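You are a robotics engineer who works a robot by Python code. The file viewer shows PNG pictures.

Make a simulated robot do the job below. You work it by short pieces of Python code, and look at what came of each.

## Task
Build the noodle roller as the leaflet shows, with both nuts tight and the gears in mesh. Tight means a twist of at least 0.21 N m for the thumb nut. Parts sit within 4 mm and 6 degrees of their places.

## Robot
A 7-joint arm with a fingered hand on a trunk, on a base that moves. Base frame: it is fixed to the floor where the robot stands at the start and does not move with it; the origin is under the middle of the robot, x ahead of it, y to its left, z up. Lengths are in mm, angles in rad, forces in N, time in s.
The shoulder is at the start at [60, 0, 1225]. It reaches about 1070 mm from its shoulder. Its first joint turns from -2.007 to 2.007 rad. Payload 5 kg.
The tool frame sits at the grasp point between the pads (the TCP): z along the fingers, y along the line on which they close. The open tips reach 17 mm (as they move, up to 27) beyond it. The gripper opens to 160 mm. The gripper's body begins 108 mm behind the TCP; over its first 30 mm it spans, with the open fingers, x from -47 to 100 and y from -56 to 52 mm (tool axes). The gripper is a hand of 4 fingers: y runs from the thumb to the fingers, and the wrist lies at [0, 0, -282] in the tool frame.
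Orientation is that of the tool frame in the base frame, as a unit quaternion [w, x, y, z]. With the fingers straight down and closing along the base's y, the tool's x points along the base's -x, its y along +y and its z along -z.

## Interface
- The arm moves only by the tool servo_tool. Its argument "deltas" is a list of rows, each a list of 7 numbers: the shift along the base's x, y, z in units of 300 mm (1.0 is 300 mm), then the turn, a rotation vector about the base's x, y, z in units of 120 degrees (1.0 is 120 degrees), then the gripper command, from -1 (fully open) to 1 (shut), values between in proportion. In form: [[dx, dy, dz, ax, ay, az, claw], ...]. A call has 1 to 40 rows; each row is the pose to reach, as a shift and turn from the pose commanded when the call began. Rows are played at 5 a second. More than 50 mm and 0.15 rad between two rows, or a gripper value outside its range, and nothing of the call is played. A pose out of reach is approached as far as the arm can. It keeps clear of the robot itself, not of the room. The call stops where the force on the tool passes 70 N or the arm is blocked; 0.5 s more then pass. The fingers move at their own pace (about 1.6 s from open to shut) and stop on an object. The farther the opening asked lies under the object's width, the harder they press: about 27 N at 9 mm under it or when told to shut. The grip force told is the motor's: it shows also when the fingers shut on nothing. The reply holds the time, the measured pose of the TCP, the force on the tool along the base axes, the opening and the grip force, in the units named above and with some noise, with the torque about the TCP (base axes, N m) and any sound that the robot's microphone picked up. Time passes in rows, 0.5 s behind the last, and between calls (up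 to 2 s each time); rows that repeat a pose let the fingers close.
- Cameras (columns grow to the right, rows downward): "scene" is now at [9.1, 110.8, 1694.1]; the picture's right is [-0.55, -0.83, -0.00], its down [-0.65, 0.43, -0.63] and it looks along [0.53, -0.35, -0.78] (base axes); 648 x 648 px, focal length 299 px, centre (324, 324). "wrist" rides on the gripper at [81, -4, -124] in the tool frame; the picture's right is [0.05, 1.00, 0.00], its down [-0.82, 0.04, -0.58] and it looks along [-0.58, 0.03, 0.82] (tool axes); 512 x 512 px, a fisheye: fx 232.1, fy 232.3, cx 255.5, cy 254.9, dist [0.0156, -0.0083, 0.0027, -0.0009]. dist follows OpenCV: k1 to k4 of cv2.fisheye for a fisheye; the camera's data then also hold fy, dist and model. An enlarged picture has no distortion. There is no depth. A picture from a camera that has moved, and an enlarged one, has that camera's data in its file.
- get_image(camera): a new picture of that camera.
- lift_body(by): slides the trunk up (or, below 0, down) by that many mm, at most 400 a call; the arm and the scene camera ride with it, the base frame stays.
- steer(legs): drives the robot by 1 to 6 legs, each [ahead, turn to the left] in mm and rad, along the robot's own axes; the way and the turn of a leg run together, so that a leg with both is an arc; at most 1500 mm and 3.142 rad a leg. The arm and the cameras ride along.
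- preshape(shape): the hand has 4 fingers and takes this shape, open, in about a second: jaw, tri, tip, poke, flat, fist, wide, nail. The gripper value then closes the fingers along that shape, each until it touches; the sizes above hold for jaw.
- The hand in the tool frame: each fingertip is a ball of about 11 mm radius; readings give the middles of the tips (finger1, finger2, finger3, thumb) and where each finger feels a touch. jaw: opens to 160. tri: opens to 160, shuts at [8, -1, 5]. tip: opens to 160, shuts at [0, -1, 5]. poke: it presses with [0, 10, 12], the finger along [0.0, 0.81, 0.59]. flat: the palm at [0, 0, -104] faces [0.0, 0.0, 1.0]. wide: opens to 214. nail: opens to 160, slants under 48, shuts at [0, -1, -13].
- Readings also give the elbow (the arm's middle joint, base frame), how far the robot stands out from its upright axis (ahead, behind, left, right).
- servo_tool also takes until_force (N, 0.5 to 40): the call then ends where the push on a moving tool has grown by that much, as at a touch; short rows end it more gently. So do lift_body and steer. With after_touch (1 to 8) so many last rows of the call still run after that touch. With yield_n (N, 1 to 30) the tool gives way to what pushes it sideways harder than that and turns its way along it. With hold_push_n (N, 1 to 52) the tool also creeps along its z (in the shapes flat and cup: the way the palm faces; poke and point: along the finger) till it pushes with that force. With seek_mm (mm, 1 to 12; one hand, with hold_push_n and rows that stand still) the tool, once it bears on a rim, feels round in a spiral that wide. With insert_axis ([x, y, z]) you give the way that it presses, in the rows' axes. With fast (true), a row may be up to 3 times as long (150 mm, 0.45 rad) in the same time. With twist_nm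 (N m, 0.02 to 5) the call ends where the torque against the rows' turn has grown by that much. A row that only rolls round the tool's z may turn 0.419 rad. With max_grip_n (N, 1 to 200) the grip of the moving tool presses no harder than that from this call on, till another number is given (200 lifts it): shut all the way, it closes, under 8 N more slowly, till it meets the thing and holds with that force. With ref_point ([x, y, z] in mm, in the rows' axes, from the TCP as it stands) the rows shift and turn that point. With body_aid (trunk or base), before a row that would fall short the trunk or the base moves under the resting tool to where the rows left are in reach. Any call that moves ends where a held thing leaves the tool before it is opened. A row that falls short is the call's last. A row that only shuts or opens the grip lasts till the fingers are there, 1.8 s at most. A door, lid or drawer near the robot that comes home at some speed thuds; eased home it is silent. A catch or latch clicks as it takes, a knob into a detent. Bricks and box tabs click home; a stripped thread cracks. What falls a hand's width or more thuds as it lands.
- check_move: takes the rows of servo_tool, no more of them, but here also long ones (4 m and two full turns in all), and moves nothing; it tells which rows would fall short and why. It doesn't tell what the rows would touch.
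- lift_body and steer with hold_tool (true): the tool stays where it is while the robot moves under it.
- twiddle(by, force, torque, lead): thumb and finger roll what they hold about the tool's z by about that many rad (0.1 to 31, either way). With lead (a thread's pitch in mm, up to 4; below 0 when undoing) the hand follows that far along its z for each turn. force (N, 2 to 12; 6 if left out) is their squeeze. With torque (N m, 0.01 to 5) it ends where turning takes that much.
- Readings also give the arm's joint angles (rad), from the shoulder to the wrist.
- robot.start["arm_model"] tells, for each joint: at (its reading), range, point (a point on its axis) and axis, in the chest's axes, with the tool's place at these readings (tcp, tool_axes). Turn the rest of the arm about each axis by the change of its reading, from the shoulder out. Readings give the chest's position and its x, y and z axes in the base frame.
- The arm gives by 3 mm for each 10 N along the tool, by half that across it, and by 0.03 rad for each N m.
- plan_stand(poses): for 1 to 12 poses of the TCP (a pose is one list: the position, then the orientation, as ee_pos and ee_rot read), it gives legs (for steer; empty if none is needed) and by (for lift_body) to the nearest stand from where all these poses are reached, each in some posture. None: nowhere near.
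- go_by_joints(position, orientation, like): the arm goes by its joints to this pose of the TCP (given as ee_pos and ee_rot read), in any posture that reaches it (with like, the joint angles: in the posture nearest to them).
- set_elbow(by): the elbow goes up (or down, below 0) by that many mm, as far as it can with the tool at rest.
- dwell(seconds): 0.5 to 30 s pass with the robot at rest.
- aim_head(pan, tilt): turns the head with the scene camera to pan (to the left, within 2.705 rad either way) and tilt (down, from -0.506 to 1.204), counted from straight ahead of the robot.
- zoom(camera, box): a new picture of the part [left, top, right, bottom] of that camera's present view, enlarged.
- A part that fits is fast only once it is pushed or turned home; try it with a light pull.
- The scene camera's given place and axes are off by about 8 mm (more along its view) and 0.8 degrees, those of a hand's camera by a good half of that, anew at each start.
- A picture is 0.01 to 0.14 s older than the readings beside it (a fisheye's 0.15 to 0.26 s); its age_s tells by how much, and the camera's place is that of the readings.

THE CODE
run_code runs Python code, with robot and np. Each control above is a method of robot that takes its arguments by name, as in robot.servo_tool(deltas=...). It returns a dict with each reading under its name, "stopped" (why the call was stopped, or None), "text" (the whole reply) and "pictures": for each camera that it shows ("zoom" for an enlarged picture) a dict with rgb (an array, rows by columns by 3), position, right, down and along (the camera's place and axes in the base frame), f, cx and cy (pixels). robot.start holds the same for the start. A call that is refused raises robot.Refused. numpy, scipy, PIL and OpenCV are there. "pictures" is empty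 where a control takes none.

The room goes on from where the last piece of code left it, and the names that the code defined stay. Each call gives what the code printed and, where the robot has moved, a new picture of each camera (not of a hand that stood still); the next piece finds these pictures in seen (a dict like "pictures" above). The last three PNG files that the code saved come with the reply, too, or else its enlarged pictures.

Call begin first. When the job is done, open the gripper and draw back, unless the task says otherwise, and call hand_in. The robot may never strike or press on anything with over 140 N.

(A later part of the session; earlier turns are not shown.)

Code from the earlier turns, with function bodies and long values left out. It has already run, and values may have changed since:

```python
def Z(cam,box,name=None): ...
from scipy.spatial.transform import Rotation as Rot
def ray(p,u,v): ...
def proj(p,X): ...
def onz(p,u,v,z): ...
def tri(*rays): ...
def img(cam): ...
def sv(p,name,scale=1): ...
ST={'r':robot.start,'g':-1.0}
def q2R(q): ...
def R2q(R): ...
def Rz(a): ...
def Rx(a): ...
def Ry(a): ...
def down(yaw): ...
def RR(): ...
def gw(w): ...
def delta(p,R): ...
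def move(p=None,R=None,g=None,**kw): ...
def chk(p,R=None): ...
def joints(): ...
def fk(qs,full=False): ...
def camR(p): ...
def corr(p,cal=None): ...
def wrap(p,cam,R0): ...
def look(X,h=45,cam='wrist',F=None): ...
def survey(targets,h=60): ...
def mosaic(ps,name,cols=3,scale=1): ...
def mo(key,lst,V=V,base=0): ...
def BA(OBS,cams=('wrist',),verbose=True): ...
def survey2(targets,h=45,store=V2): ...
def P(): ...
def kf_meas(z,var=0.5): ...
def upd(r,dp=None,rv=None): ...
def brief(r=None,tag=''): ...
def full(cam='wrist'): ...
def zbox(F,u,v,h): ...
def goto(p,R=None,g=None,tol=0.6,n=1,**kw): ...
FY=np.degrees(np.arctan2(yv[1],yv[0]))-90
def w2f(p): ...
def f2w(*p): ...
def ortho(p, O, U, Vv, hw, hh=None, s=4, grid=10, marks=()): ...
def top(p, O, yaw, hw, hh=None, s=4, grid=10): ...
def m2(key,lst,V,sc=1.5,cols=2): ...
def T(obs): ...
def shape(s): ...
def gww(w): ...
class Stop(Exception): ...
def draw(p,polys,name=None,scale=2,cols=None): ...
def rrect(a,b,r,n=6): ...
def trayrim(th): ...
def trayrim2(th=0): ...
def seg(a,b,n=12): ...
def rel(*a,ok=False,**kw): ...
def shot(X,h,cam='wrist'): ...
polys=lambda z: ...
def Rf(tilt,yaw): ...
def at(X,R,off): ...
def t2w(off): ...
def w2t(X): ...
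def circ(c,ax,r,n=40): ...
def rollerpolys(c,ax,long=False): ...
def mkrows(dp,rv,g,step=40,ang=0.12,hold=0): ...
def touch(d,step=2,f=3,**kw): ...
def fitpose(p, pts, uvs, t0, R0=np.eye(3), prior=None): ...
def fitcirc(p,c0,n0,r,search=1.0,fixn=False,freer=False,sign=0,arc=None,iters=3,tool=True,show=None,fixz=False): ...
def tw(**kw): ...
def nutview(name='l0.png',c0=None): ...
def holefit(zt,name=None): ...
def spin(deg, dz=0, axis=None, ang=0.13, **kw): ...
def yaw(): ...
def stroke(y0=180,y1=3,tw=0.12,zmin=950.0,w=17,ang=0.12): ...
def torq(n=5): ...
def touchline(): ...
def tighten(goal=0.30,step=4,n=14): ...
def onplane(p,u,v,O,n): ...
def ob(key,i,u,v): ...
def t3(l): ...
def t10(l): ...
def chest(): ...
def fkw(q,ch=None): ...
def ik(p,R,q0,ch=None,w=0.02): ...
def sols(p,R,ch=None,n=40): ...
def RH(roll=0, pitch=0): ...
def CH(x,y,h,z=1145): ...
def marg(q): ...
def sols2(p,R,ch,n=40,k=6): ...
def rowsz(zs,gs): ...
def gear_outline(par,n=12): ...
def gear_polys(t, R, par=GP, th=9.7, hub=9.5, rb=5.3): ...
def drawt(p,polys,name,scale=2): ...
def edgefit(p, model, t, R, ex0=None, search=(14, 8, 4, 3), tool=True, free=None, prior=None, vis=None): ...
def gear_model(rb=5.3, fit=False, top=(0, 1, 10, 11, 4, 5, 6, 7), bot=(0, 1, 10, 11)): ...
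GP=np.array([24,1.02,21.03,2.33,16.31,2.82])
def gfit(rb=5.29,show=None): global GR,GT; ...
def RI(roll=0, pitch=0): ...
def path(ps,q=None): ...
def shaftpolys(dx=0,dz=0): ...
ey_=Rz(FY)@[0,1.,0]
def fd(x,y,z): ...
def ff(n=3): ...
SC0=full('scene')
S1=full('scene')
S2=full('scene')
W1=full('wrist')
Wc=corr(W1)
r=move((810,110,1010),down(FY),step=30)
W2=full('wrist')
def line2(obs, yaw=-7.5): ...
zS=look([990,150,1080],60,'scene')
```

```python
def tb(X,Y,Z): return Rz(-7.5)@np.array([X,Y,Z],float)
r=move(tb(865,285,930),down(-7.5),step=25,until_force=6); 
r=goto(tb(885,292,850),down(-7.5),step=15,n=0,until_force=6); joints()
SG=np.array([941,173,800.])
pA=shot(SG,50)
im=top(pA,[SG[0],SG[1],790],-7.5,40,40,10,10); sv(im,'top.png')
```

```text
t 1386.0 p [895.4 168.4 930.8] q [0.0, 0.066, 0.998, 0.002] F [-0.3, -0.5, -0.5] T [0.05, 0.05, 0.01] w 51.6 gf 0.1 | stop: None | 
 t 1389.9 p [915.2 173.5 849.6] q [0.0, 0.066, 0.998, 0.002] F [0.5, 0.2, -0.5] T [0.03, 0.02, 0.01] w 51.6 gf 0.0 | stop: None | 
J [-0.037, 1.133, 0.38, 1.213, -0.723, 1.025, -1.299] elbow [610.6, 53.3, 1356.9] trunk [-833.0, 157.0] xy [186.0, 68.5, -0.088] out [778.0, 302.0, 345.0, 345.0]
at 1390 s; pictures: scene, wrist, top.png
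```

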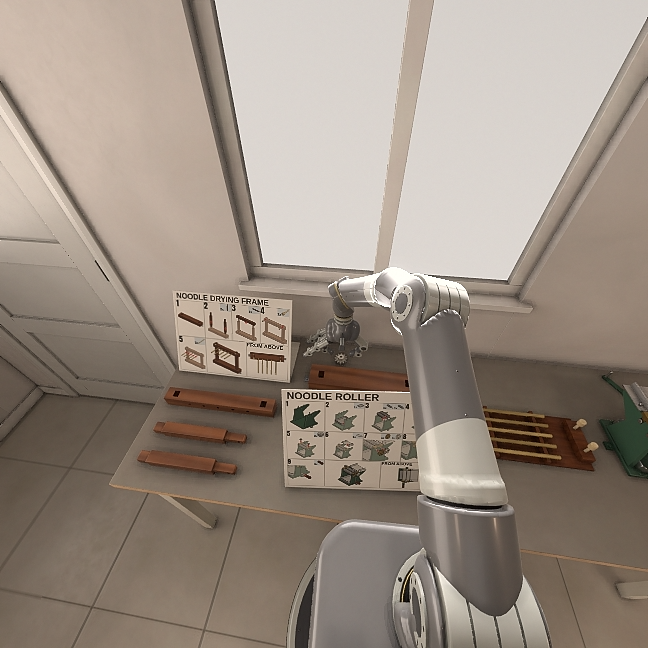

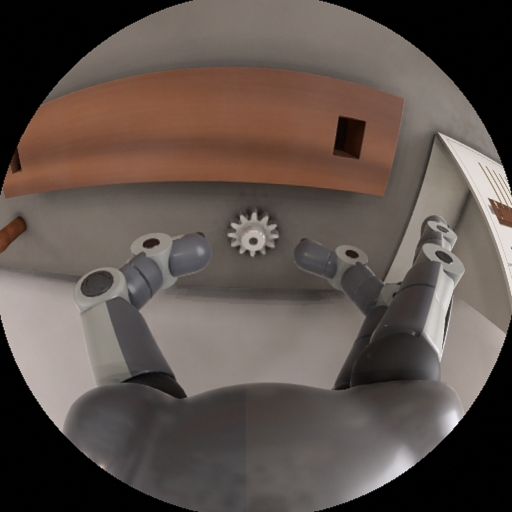

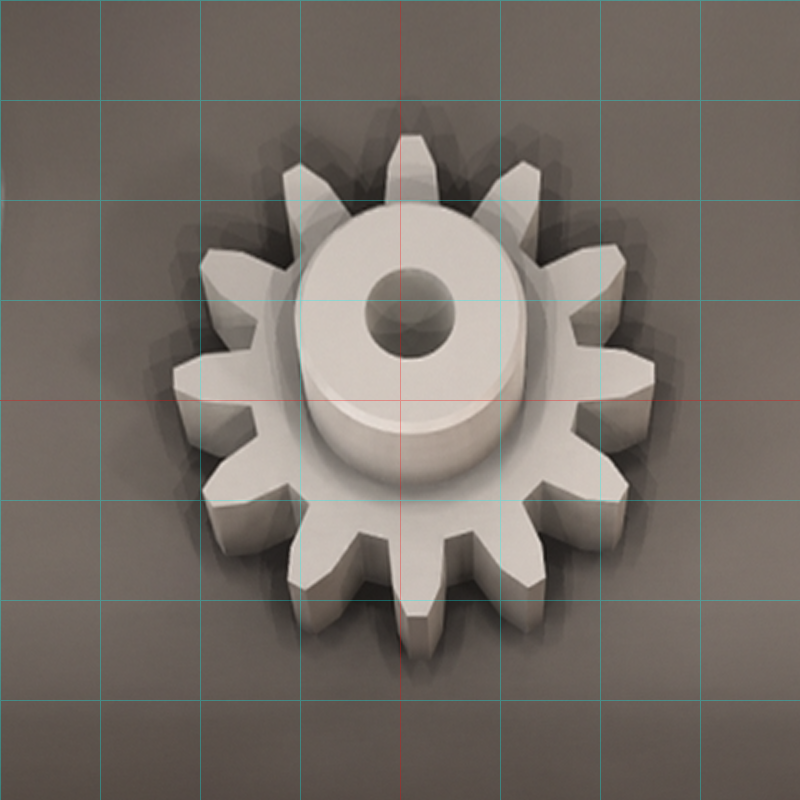

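```python
t,R,ex_=edgefit(pA,gear_model(rb=4.3,fit=True),tb(910.4+2.4,294.3-1.4,780),down(-21.8),ex0=[10,10,4.3,*GP[1:]],tool=False)
yw=np.degrees(np.arctan2(-R[1,0],-R[0,0])); print(yw)
RG=down(yw); SG=np.array([t[0],t[1],800.])+(corr(pA)['position']-t)*np.array([1,1,0])*(780-t[2])/(corr(pA)['position'][2]-t[2]); print(SG)
r=rel(g=gw(55),hold=3,q=True); r=rel(g=gw(50),hold=3,q=True); print(r['grip_width'],r['fingertips'])
r=goto(at([SG[0]-12,SG[1],825],RG,[0,-1,0]),RG,step=10,n=0,until_force=4); joints()
r=goto(at([SG[0],SG[1],803],RG,[0,-1,0]),RG,step=8,n=0,until_force=4); joints()
p=shot(t2w([0,-1,12]),46)
GT,GR,_=edgefit(p,gear_model(4.29),w2t([SG[0],SG[1],780]),np.eye(3)); print(np.degrees(Rot.from_matrix(GR).as_rotvec()).round(2))
drawt(p,gear_polys(GT,GR@Rz(15),GP,10,10,4.29),'g.png',1.5)
zS=look([960,173,1020],50,'scene'); sv(zS,'z.png',1.3)
```

```text
t [942.79 171.38 782.59] axis [-0.003  0.002 -1.   ] ex [ 8.17  9.92  4.26  1.   21.06  2.36 16.31  2.84] med 0.05
-21.77393027916729
[944.255 171.282 800.   ]
50.1 [[30.2, 118.4, -8.6], [0.5, 34.8, -10.0], [-29.4, 123.9, -15.2], [0.3, -37.8, -11.5]]
 t 1394.6 p [932.3 172.7 825.5] q [-0.003, 0.191, 0.982, -0.003] F [-1.0, 0.8, -0.5] T [-0.02, -0.02, 0.04] w 50.1 gf 0.0 | stop: None | 
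J [-0.082, 1.213, 0.326, 1.087, -0.681, 1.058, -1.107] elbow [621.8, 71.8, 1321.4] trunk [-833.0, 157.0] xy [186.0, 68.5, -0.088] out [815.0, 302.0, 345.0, 345.0]
 t 1396.4 p [944.5 172.4 802.4] q [0.002, 0.19, 0.982, -0.003] F [-0.8, 0.5, -0.1] T [0.0, -0.01, 0.02] w 50.1 gf 0.0 | stop: None | 
J [-0.094, 1.288, 0.319, 0.995, -0.684, 1.066, -1.127] elbow [625.5, 73.0, 1297.2] trunk [-833.0, 157.0] xy [186.0, 68.5, -0.088] out [828.0, 302.0, 345.0, 345.0]
t [ 2.18 -1.43 21.9 ] axis [0.003 0.004 1.   ] ex [] med 0.04
[-0.2   0.2  -0.12]
at 1397 s; pictures: scene, wrist, g.png, z.png
```

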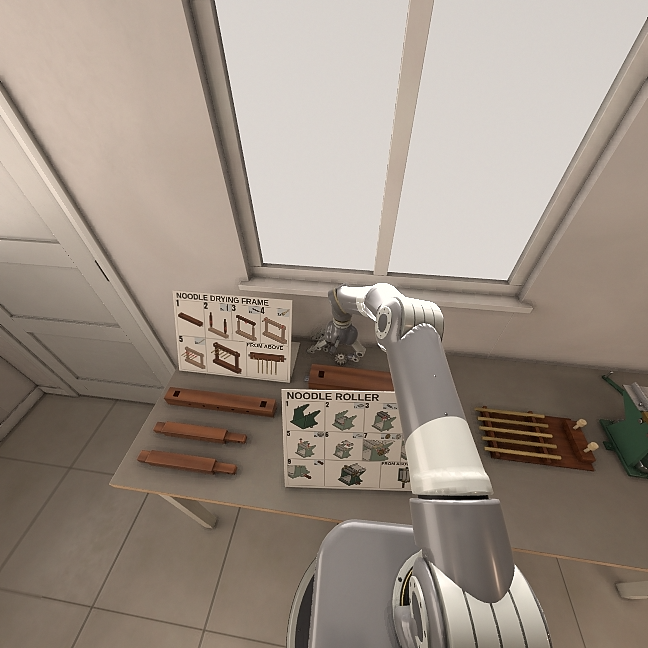

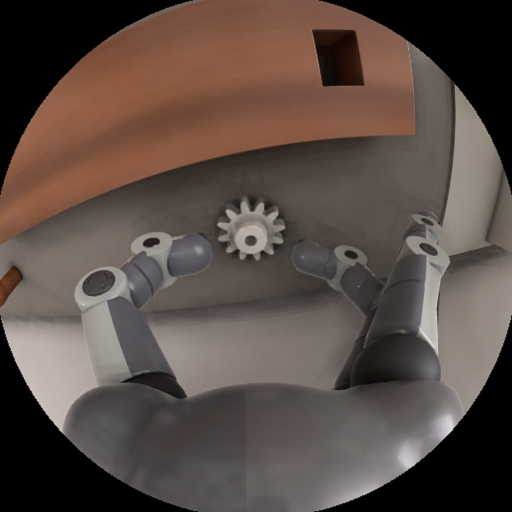

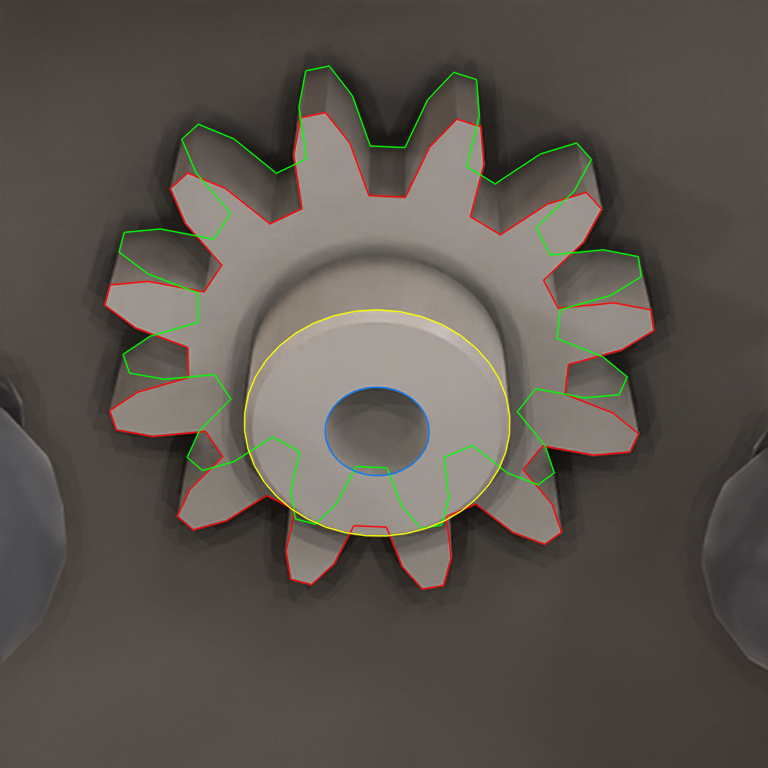

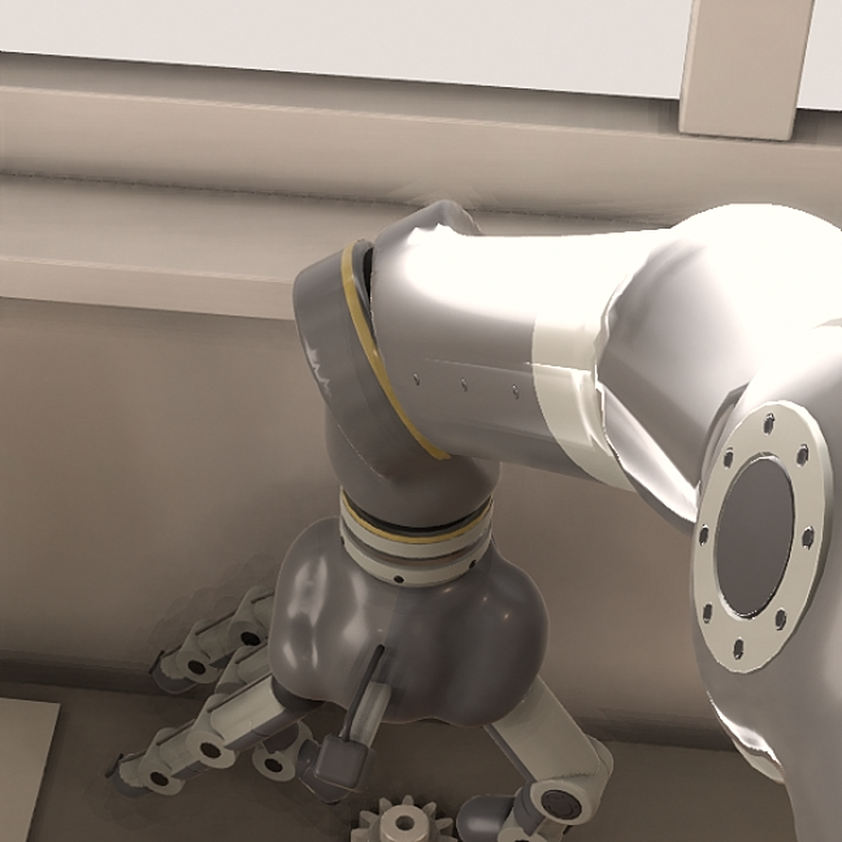

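```python
r=touch(RR()@[GT[0],GT[1]+1.2,12],step=3,f=3,hold=1)
p=shot(t2w([0,-1,2]),46)
GT,GR,_=edgefit(p,gear_model(4.29),np.array([0,-1.2,GT[2]-12]),np.eye(3))
r=rel(RR()@[GT[0],GT[1]+1.2,GT[2]-3],step=3,hold=1)
r=rel((0,0,-2.7),step=1,hold=2)
p=shot(t2w([0,-1,-8]),55)
GT,GR,_=edgefit(p,gear_model(4.29),np.array([0,-1.2,0.3]),np.eye(3)); print(ST['r']['fingertips'],touchline()); sv(p,'a.png',1.5)
```

```text
t 1398.2 p [943.1 173.2 790.2] q [0.002, 0.189, 0.982, -0.003] F [0.2, 0.0, 1.0] T [-0.01, 0.01, -0.01] w 50.1 gf 0.1 | stop: None | 
t [-0.57 -2.05 10.24] axis [0.003 0.005 1.   ] ex [] med 0.04
 t 1399.8 p [943.1 172.  783.4] q [0.002, 0.19, 0.982, -0.003] F [0.5, -0.7, -0.4] T [-0.02, 0.04, -0.04] w 50.1 gf 0.0 | stop: None | 
 t 1401.3 p [943.2 172.2 780.8] q [0.002, 0.19, 0.982, -0.003] F [0.0, 0.1, 0.2] T [0.05, -0.02, 0.01] w 50.0 gf 0.1 | stop: None | mean force: [0.41, 0.0, 0.5] ; touch: [-, [4.1, 29.1, 1.6], -, -]
t [-0.04 -0.37  0.77] axis [0.003 0.004 1.   ] ex [] med 0.01
[[29.9, 119.1, -9.6], [0.4, 36.3, -10.6], [-29.4, 123.9, -15.2], [0.3, -37.8, -11.5]] ['touch: [-, [5.4, 30.2, 1.3], -, -]']
at 1402 s; pictures: scene, wrist, a.png
```

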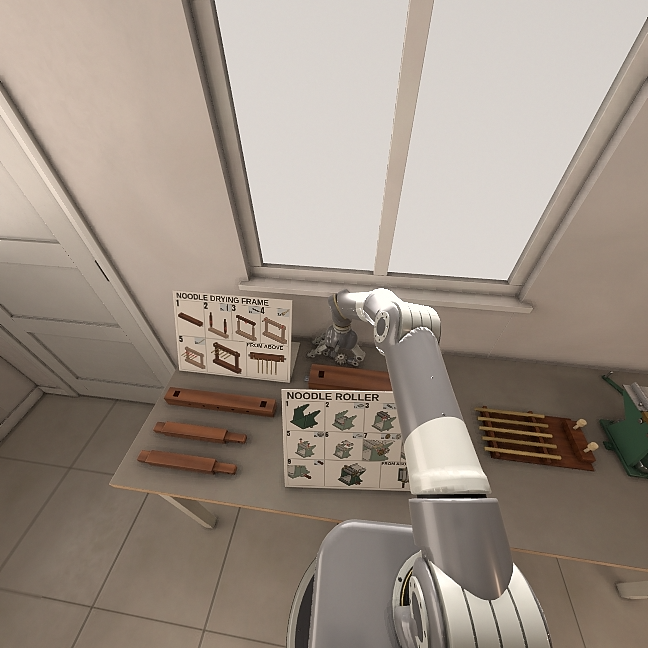

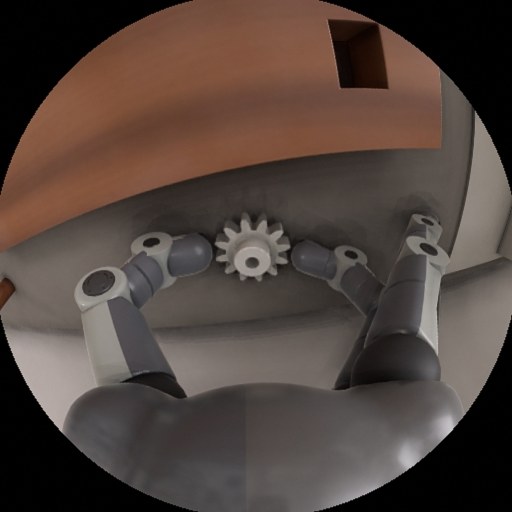

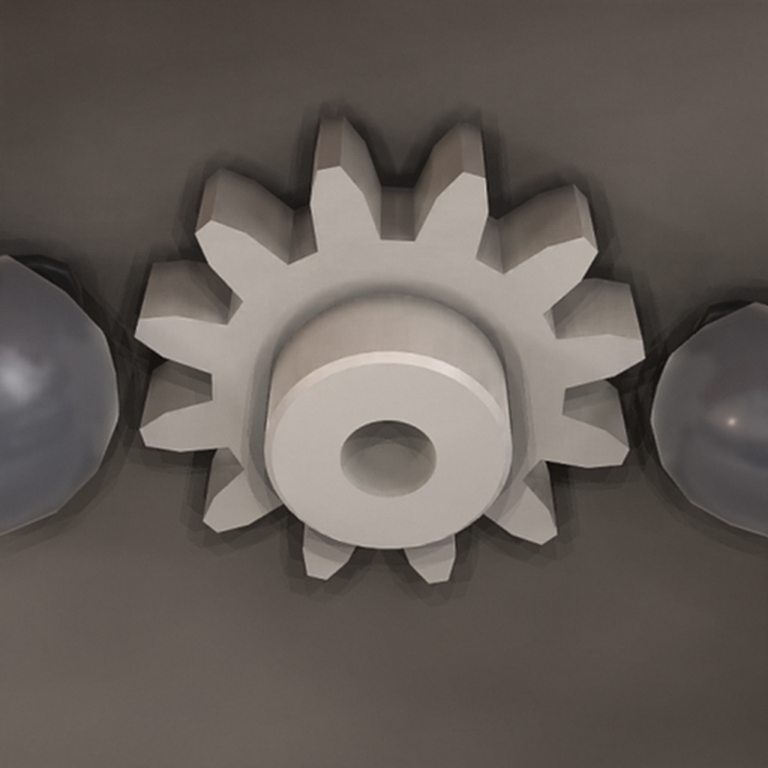

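```python
zs=[-0.9,-1.7,-2.4,-2.9,-3.2,-2.5,1,5,10,15,20,23,23,23]
gs=[gw(44),gw(38)]+[gw(30)]*12
r=robot.servo_tool(deltas=rowsz(zs,gs),max_grip_n=9); upd(r,np.array([0,0,23.]),np.zeros(3)); ST['g']=gw(30); brief(r); print(r['fingertips'])
GT=np.array([0,0,1.6]);GR=Rx(-3); gfit(4.29,'g.png'); print(torq(3))
```

```text
t 1405.5 p [942.5 172.3 803.9] q [0.002, 0.185, 0.983, 0.002] F [0.0, 0.3, 1.0] T [0.0, 0.02, 0.0] w 39.2 gf 8.7 | stop: None | mean force: [-0.35, -0.07, -0.35] ; touch: [-, [-0.5, 23.7, -11.3], -, [-0.2, -22.7, -9.4]]
[[29.6, 94.9, 4.7], [-0.4, 31.0, -12.0], [-29.4, 103.3, 0.4], [0.3, -32.0, -14.1]]
t [ 0.15  0.22 -0.83] axis [0.004 0.011 1.   ] ex [] med 0.23
rot [-0.61  0.24 -0.03] w 39.2 8.8 ['touch: [-, [0.6, 24.3, -11.2], -, [0.9, -22.8, -9.5]]']
(array([ 0.04 , -0.003, -0.02 ]), array([-0.033,  0.433, -0.133]))
at 1408 s; pictures: scene, wrist, g.png
```

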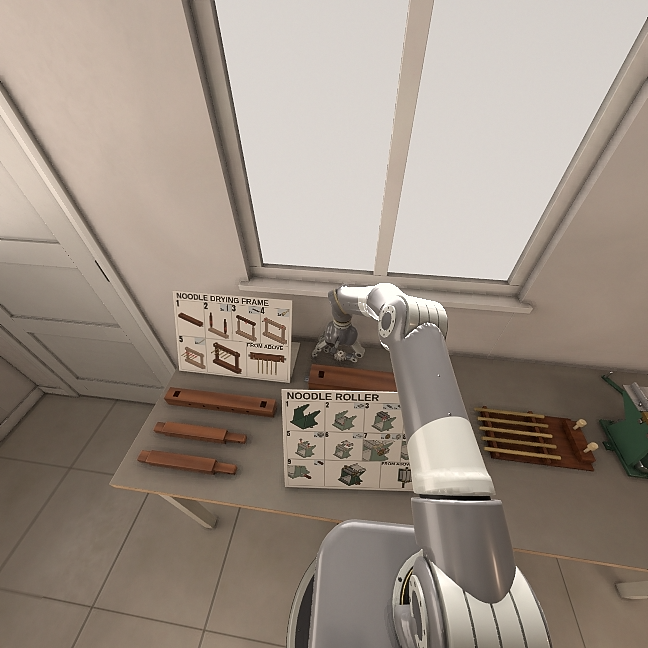

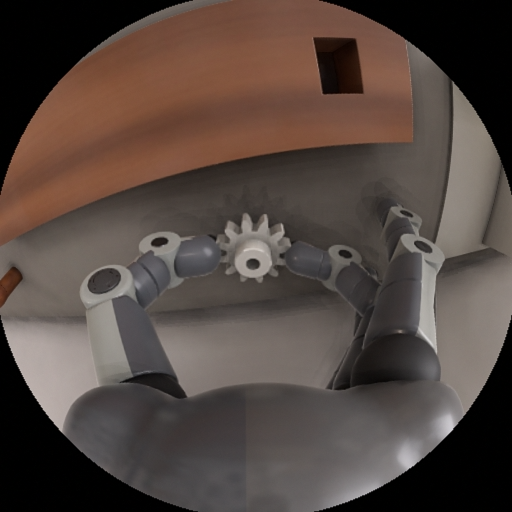

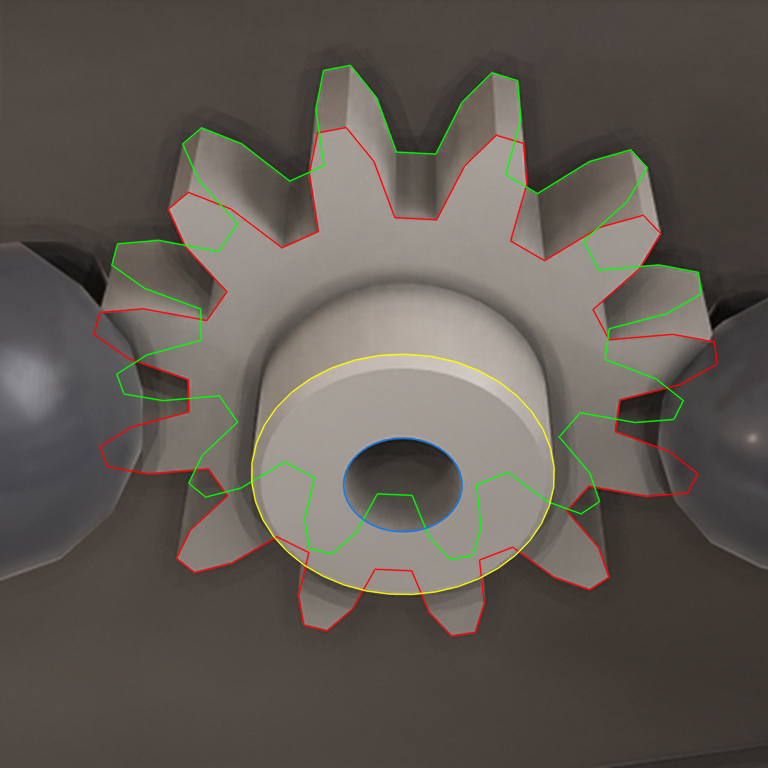

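```python
r=rel((0,0,6),g=gw(20),step=3,hold=4,max_grip_n=12); gfit(4.29)
rows=[[a*6/300,b*8/300,c*8/300,0,0,0,gw(20)] for a,b,c in [(-1,0,0),(0,0,0),(-1,0,0),(0,0,0),(0,1,0),(0,-1,0),(0,1,0),(0,-1,0),(0,0,1),(0,0,0),(0,0,1),(0,0,0),(0,0,1),(0,0,0),(0,0,0)]]
r=robot.servo_tool(deltas=rows); upd(r); brief(r); gfit(4.29)
upd(robot.dwell(seconds=8)); gfit(4.29)
r=move(tb(895,290,860),down(-12),step=12,until_force=5)
r=move(tb(840,270,930),down(-7.5),step=20,until_force=6)
r=move((800,110,1160),down(-7.5),step=35); joints(); gfit(4.29)
```

```text
t 1409.0 p [942.4 172.3 809.8] q [0.002, 0.185, 0.983, 0.002] F [0.9, 0.0, -0.5] T [0.04, -0.03, 0.02] w 38.5 gf 12.5 | stop: None | mean force: [-0.2, -0.02, 0.03] ; touch: [-, [0.6, 23.5, -10.3], -, [0.0, -22.3, -9.3]]
t [ 0.13  0.26 -0.87] axis [0.005 0.015 1.   ] ex [] med 0.06
rot [-0.86  0.26 -0.03] w 38.5 12.3 ['touch: [-, [-0.4, 24.7, -10.9], -, [-0.8, -23.0, -9.0]]']
 t 1412.8 p [941.9 173.3 811. ] q [0.002, 0.185, 0.983, 0.002] F [-1.1, 0.8, 0.7] T [-0.01, 0.0, 0.0] w 38.4 gf 12.2 | stop: None | touch: [-, [0.1, 24.4, -11.0], -, [0.2, -22.8, -8.9]]
t [ 0.13  0.25 -0.84] axis [0.005 0.016 1.   ] ex [] med 0.04
rot [-0.91  0.29 -0.04] w 38.4 11.9 ['touch: [-, [0.1, 24.7, -10.4], -, [-0.1, -22.8, -9.5]]']
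t [ 0.15  0.25 -0.88] axis [0.005 0.016 1.   ] ex [] med 0.04
rot [-0.92  0.28 -0.04] w 38.4 12.5 ['touch: [-, [0.0, 23.7, -10.6], -, [-0.2, -23.0, -8.9]]']
 t 1424.4 p [925.5 171.3 859.2] q [-0.001, 0.108, 0.994, 0.0] F [0.9, -0.1, 0.2] T [0.03, 0.02, -0.03] w 38.4 gf 11.7 | stop: None | touch: [-, [-0.4, 24.5, -11.3], -, [-0.8, -22.5, -8.3]]
 t 1428.6 p [868.4 158.4 930.2] q [-0.001, 0.066, 0.998, 0.0] F [0.4, -0.6, 0.4] T [0.02, -0.01, -0.02] w 38.1 gf 12.0 | stop: None | touch: [-, [0.0, 23.8, -10.5], -, [0.2, -22.0, -7.3]]
 t 1431.3 p [ 799.7  109.3 1160.3] q [0.001, 0.064, 0.998, 0.001] F [-0.6, -0.3, -0.5] T [0.0, 0.0, -0.04] w 37.5 gf 12.2 | stop: None | touch: [-, [-0.4, 24.3, -10.2], -, [0.3, -22.6, -7.5]]
J [0.22, 0.428, 0.517, 1.614, -0.611, 1.367, -1.573] elbow [434.5, 22.9, 1560.4] trunk [-833.0, 157.0] xy [186.0, 68.5, -0.088] out [660.0, 302.0, 345.0, 345.0]
t [ 0.06  0.54 -0.58] axis [ 0.002 -0.012  1.   ] ex [] med 0.02
rot [ 0.7   0.1  -0.01] w 37.3 12.1 ['touch: [-, [0.1, 24.9, -10.2], -, [0.2, -23.2, -8.6]]']
at 1432 s; pictures: scene, wrist, 1494_zoom.png, 1498_zoom.png, 1504_zoom.png
```

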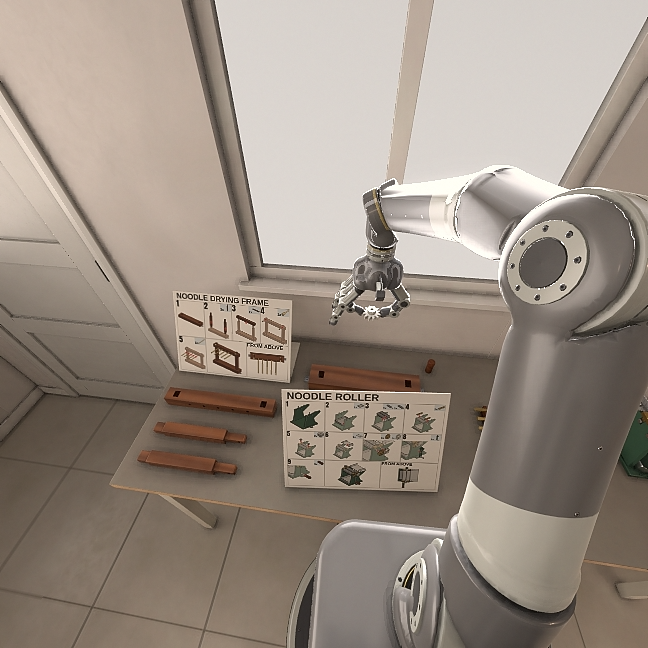

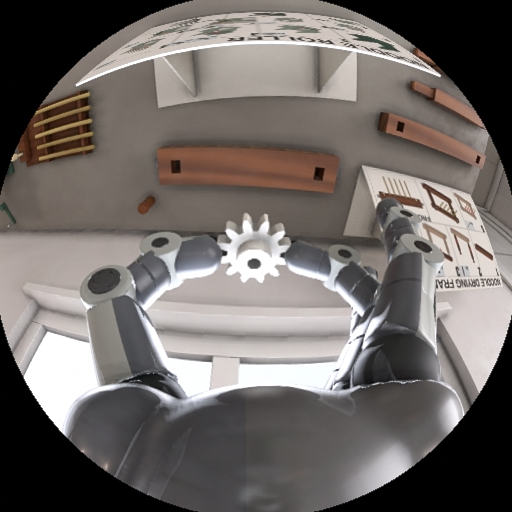

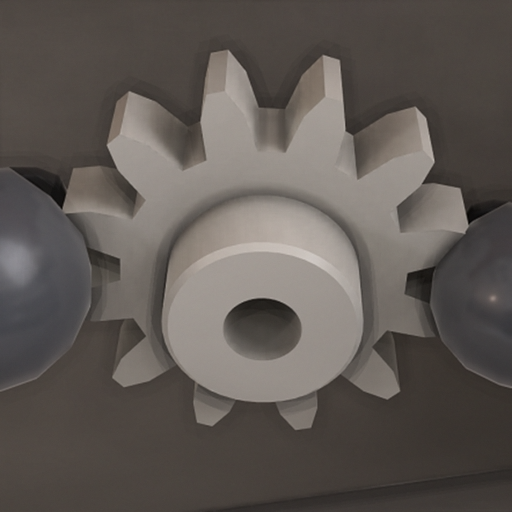

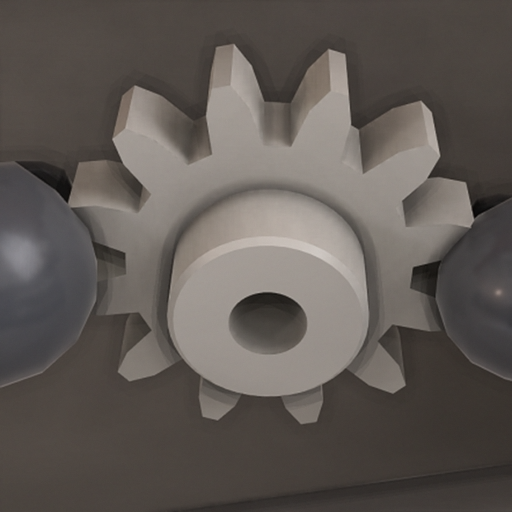

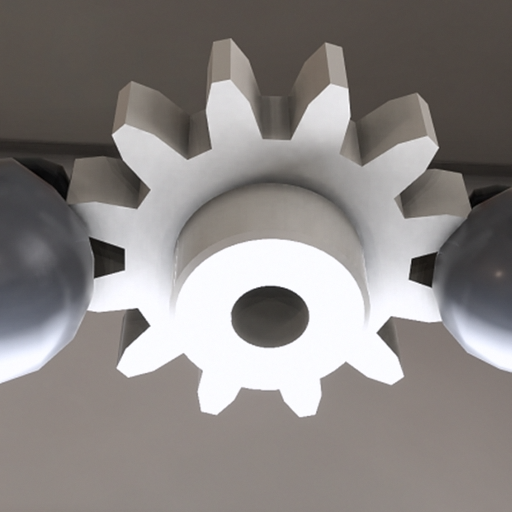

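```python
r=move((650,35,1160),down(-7.5),step=35)
r=robot.steer(legs=[[-190,0]]); upd(r)
def goal(x,y,h):
    b=np.array(ST['r']['robot x, y, heading']); d=np.array([x,y])-b[:2]; a=np.arctan2(d[1],d[0])
    r=robot.steer(legs=[[0,float(a-b[2])]]); upd(r); assert not r['stopped'],r['text']
    b=np.array(ST['r']['robot x, y, heading']); d=np.array([x,y])-b[:2]; L=float(np.linalg.norm(d)); e=np.arctan2(d[1],d[0])-b[2]
    r=robot.steer(legs=[[L,float(np.clip(2*e,-0.1,0.1))]]); upd(r); assert not r['stopped'],r['text']
    b=np.array(ST['r']['robot x, y, heading']); print(b,touchline())
    r=robot.steer(legs=[[0,float(h-b[2])]]); upd(r); brief(r); joints()
goal(-66,-915,-0.08); gfit(4.29)
upd(robot.aim_head(pan=-0.1,tilt=1.0))
```

```text
t 1433.8 p [ 648.2   33.9 1160.4] q [0.001, 0.067, 0.998, -0.002] F [0.4, 0.1, 0.6] T [0.02, 0.0, -0.01] w 37.1 gf 12.0 | stop: None | touch: [-, [0.3, 23.6, -9.9], -, [0.3, -24.0, -8.0]]
[ -60.8   -903.2     -1.649] ['touch: [-, [0.3, 22.7, -9.2], -, [0.4, -23.4, -6.7]]']
 t 1448.6 p [ 406.9 -935.5 1160.2] q [0.002, 0.07, 0.998, -0.003] F [-0.6, 0.8, 0.5] T [0.02, -0.01, 0.03] w 36.8 gf 11.7 | stop: None | touch: [-, [0.9, 23.1, -10.4], -, [-0.1, -23.3, -5.7]]
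J [0.445, 0.024, 0.482, 2.093, -0.351, 1.203, -1.808] elbow [49.4, -916.8, 1610.2] trunk [-834.0, 156.0] xy [-58.7, -899.9, -0.093] out [521.0, 302.0, 345.0, 345.0]
t [-0.75  0.02 -0.1 ] axis [-0.019  0.034  0.999] ex [] med 0.04
rot [-1.92 -1.07 -0.07] w 36.8 12.4 ['touch: [-, [1.1, 22.8, -10.8], -, [-0.4, -22.9, -6.3]]']
at 1450 s; pictures: scene, wrist, 1513_zoom.png
```

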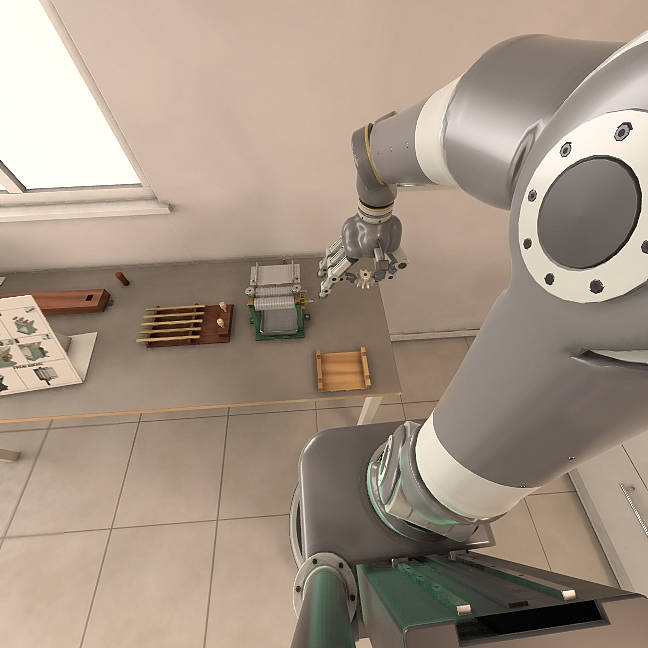

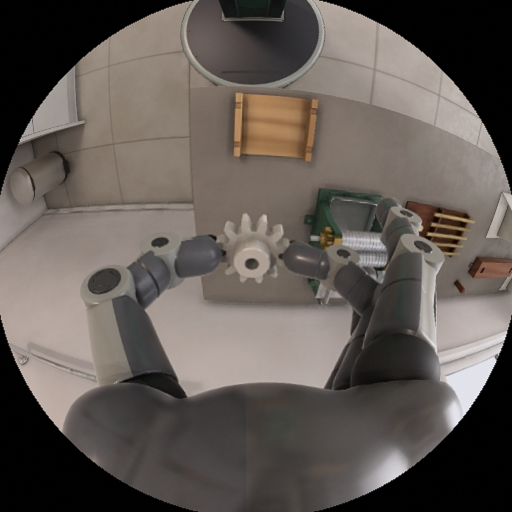

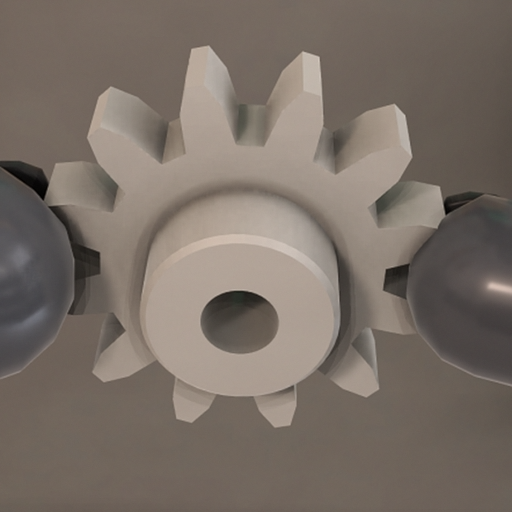

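```python
r=upd(robot.lift_body(by=-80))
r=move(f2w(-40,-220,1030),down(FY),step=35,q=True)
r=move(f2w(-20,-205,980),RH(0,45),step=30,ang=0.1,q=True); joints()
r=upd(robot.set_elbow(by=-70)); joints()
gfit(4.29); Rt=RI(15)
r=move(at(f2w(21,-185,915),Rt,GT),Rt,step=30,ang=0.1); joints()
gfit(4.29); Rt=RI(15)
r=goto(at(f2w(65,-160,904.5),Rt,GT),Rt,step=20,n=0); joints()
pB=shot(f2w(-8,-95,905),55)
def gear_model_all(rb): return gear_model(rb,top=tuple(range(12)),bot=())
def mface(ex):
    X,Tn=gear_model(5.29,top=tuple(range(12)),bot=())(ex); k=X[:,2]>-15; return X[k],Tn[k]
bt,bR,_=edgefit(pB,mface,f2w(-21,-84,904.4),RH(),tool=False,prior=[5,1,5,0.003,0.003,1][:3]+[0.05,1,0.05])
print(w2f(bt),np.degrees(Rot.from_matrix(RH().T@bR).as_rotvec()).round(2))
draw(pB,gear_polys(bt,bR@Rz(15),GP,10,10,5.29)[:1]+shaftpolys(0,-1.6)[2:],'g.png',2)
```

```text
J [0.808, 0.773, 0.719, 1.721, 0.044, 1.147, -2.29] elbow [201.7, -1120.8, 1403.2] trunk [-754.0, 236.0] xy [-58.7, -899.9, -0.093] out [672.0, 302.0, 345.0, 345.0]
J [1.045, 1.016, 1.131, 1.724, -0.421, 1.098, -1.908] elbow [176.1, -1199.2, 1336.1] trunk [-754.0, 236.0] xy [-58.7, -899.9, -0.093] out [663.0, 302.0, 345.0, 361.0]
t [-0.55  0.07 -0.05] axis [-0.018  0.041  0.999] ex [] med 0.19
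rot [-2.36 -1.03 -0.05] w 36.8 12.0 ['touch: [-, [0.8, 23.6, -9.0], -, [-0.4, -23.6, -5.9]]']
 t 1460.4 p [ 597.4 -905.4  917.5] q [-0.055, 0.134, 0.709, 0.69] F [0.6, -0.2, -1.0] T [-0.03, 0.01, 0.0] w 36.8 gf 11.8 | stop: None | touch: [-, [0.9, 23.5, -9.3], -, [0.0, -23.2, -4.1]]
J [0.986, 1.649, 1.129, 1.314, -0.272, 1.473, -2.19] elbow [212.4, -1230.8, 1099.2] trunk [-754.0, 236.0] xy [-58.7, -899.9, -0.093] out [721.0, 302.0, 345.0, 378.0]
t [-0.58  0.11  0.02] axis [-0.017  0.042  0.999] ex [] med 0.08
rot [-2.42 -0.98 -0.07] w 36.8 12.1 ['touch: [-, [1.0, 23.0, -9.3], -, [0.2, -23.2, -5.0]]']
 t 1462.1 p [ 643.1 -884.3  906.1] q [-0.058, 0.13, 0.708, 0.691] F [0.3, -0.6, -0.5] T [-0.01, -0.01, 0.0] w 36.8 gf 11.6 | stop: None | touch: [-, [1.3, 23.2, -10.4], -, [0.2, -23.5, -4.7]]
J [0.84, 1.696, 1.143, 1.117, -0.284, 1.538, -2.201] elbow [256.9, -1193.6, 1079.3] trunk [-754.0, 236.0] xy [-58.8, -899.9, -0.093] out [764.0, 302.0, 345.0, 345.0]
t [ 569.97 -800.41  904.97] axis [ 0.132  0.991 -0.004] ex [] med 0.2
[-20.312 -83.675 904.968] [ 0.21 -0.08 -0.11]
at 1463 s; pictures: scene, wrist, g.png
```

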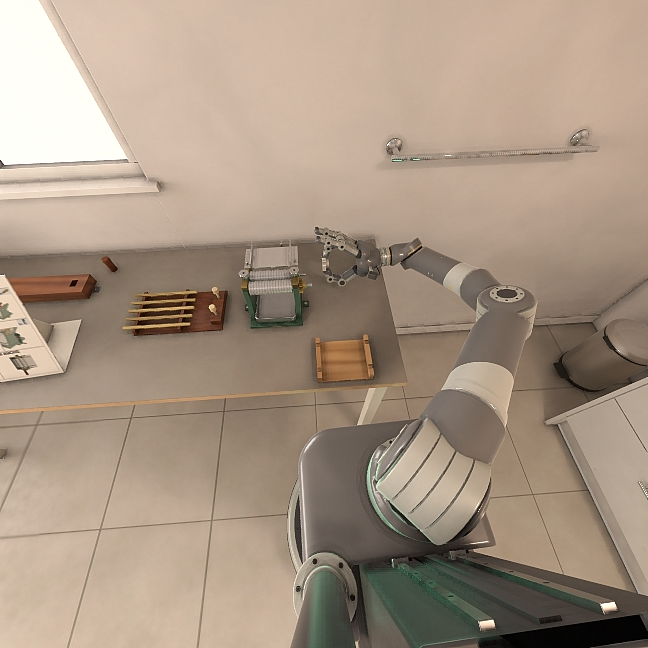

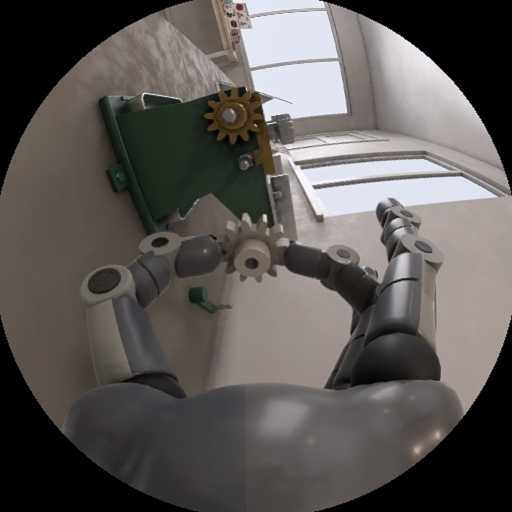

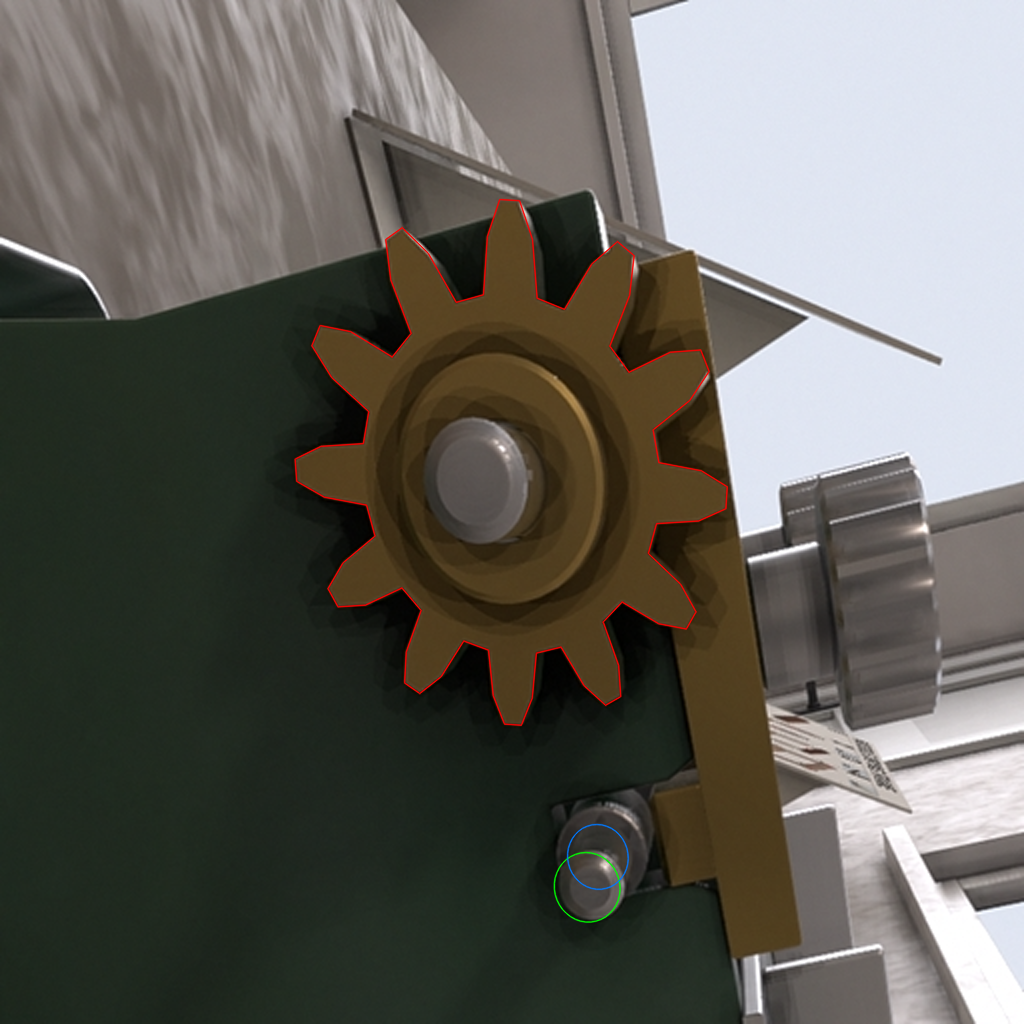

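```python
r=goto(at(f2w(21,-158,904.5),Rt,GT),Rt,step=15)
gfit(4.29); Rt=RI(15)
pS=shot(f2w(21,-100,904.5),26); draw(pS,shaftpolys(0,-1.6)[2:],'g.png',2)
cS,_=fitcirc(pS,f2w(21,-104.7,904.4),ey_,2.6,search=1.2,fixn=True,fixz=True,tool=False,show='h.png'); print(w2f(cS))
print(w2f(corr(pS)['tR']@GT+corr(pS)['tp']),Rz(-FY)@RR()@GR[:,2])
```

```text
t 1464.6 p [ 600.9 -879.7  904.1] q [-0.057, 0.13, 0.706, 0.694] F [-0.1, 0.0, 0.8] T [0.0, 0.0, -0.04] w 36.7 gf 11.4 | stop: None | touch: [-, [0.7, 22.7, -10.1], -, [0.2, -22.9, -5.4]]
t [-0.58  0.13  0.01] axis [-0.016  0.043  0.999] ex [] med 0.22
rot [-2.47 -0.89 -0.07] w 36.7 12.5 ['touch: [-, [1.5, 22.8, -10.0], -, [0.0, -23.5, -4.4]]']
c [ 608.26 -826.66  904.26] n [0.131 0.991 0.   ] r 2.6 med res 0.284
[  21.08 -104.7   904.26]
[  21.245 -158.541  902.926] [-0.005  1.     0.007]
at 1466 s; pictures: scene, wrist, g.png, h.png
```

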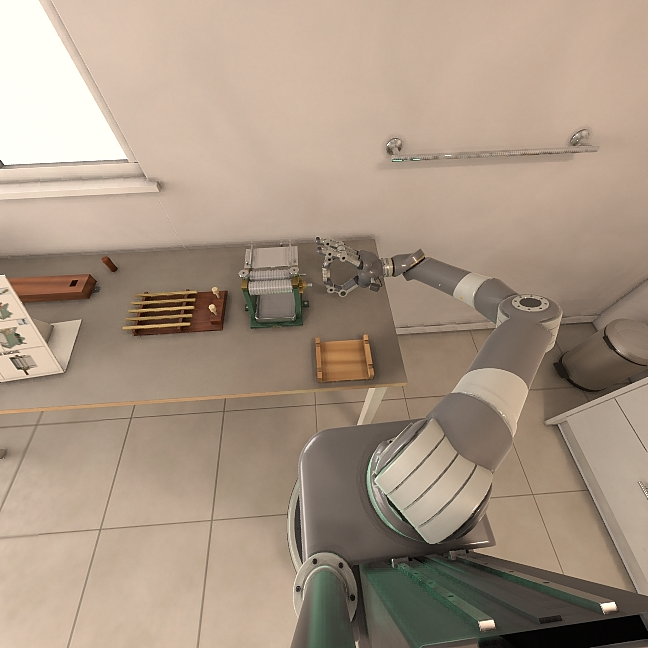

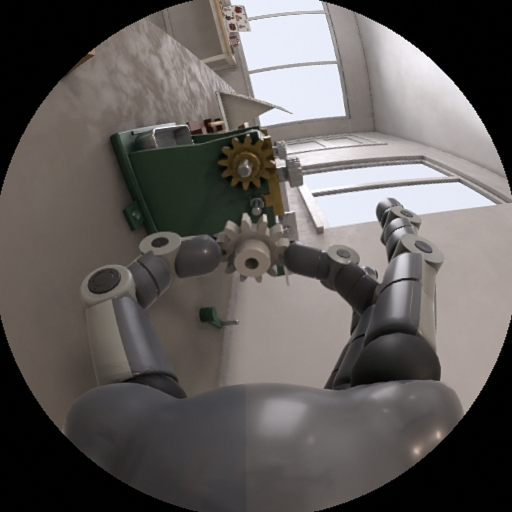

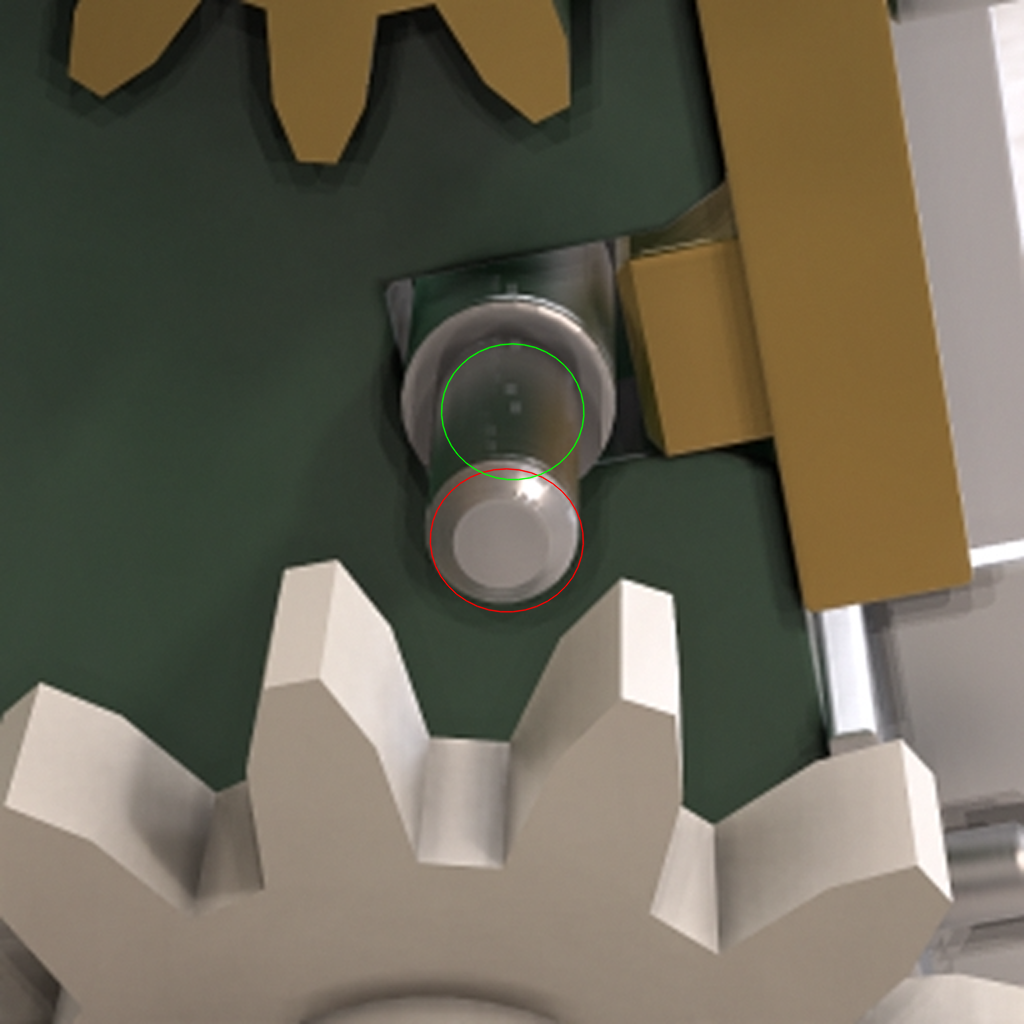

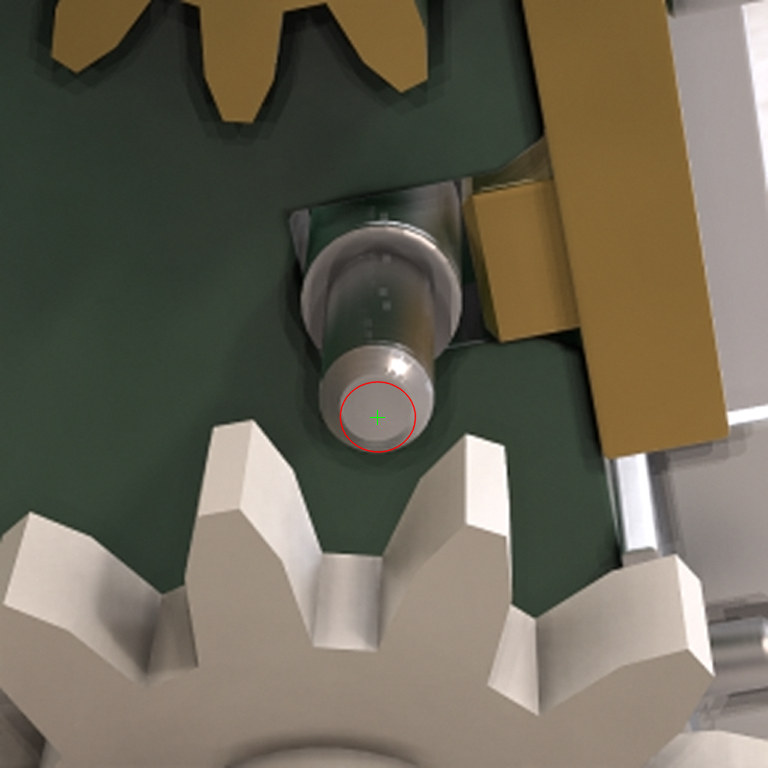

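```python
X=onplane(pS,501/2,544/2,f2w(0,-104.7,0),ey_); g_=corr(pS)['tR']@GT+corr(pS)['tp']
off=w2f(X)-w2f(g_); print(off)
_,rv=delta(None,Rt)
r=touch(fd(off[0],off[1]-6,off[2]-0.4),step=5,f=4,rv=rv,hold=1)
T0,F0=torq(4); print(T0,F0,Rz(-FY)@RR()@GR[:,2])
for i in range(3):
    r=touch(fd(0,4,0),step=1.0,f=4,q=True); f_,t_=ff(); print(w2f(t2w(GT)).round(1),f_,t_)
    if r['stopped'] or f_[1]<-3: break
    r=rel(fd(0.12*f_[0],0,0.12*f_[2]),q=True)
gfit(4.29); p=shot(f2w(5,-100,904.5),70); sv(p,'a.png',1.7)
S=full('scene'); z=look(f2w(10,-90,910),22,'scene',S); sv(z,'z.png',1.3)
```

```text
[-0.812 53.841  1.365]
 t 1468.1 p [ 606.6 -832.4  904.5] q [-0.055, 0.134, 0.708, 0.692] F [-0.6, -0.5, 0.1] T [-0.01, 0.02, -0.04] w 36.7 gf 11.7 | stop: None | touch: [-, [0.9, 22.3, -10.2], -, [-0.4, -23.3, -4.2]]
[-0.005 -0.005 -0.018] [-0.325  0.075  0.05 ] [0.003 1.    0.   ]
[  20.9 -107.   904.7] [-0.15  0.07 -0.28] [-0.023  0.009  0.014]
[  21.  -103.   904.4] [ 0.09  0.27 -0.52] [0.032 0.023 0.024]
[ 21.  -98.9 904.5] [-0.75 -0.24 -0.18] [0.005 0.002 0.001]
t [-0.5   0.14 -0.07] axis [-0.014  0.044  0.999] ex [] med 0.05
rot [-2.52 -0.83 -0.05] w 37.1 11.9 ['touch: [-, [0.2, 22.7, -8.7], -, [0.1, -23.0, -4.9]]']
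at 1480 s; pictures: scene, wrist, a.png, z.png
```

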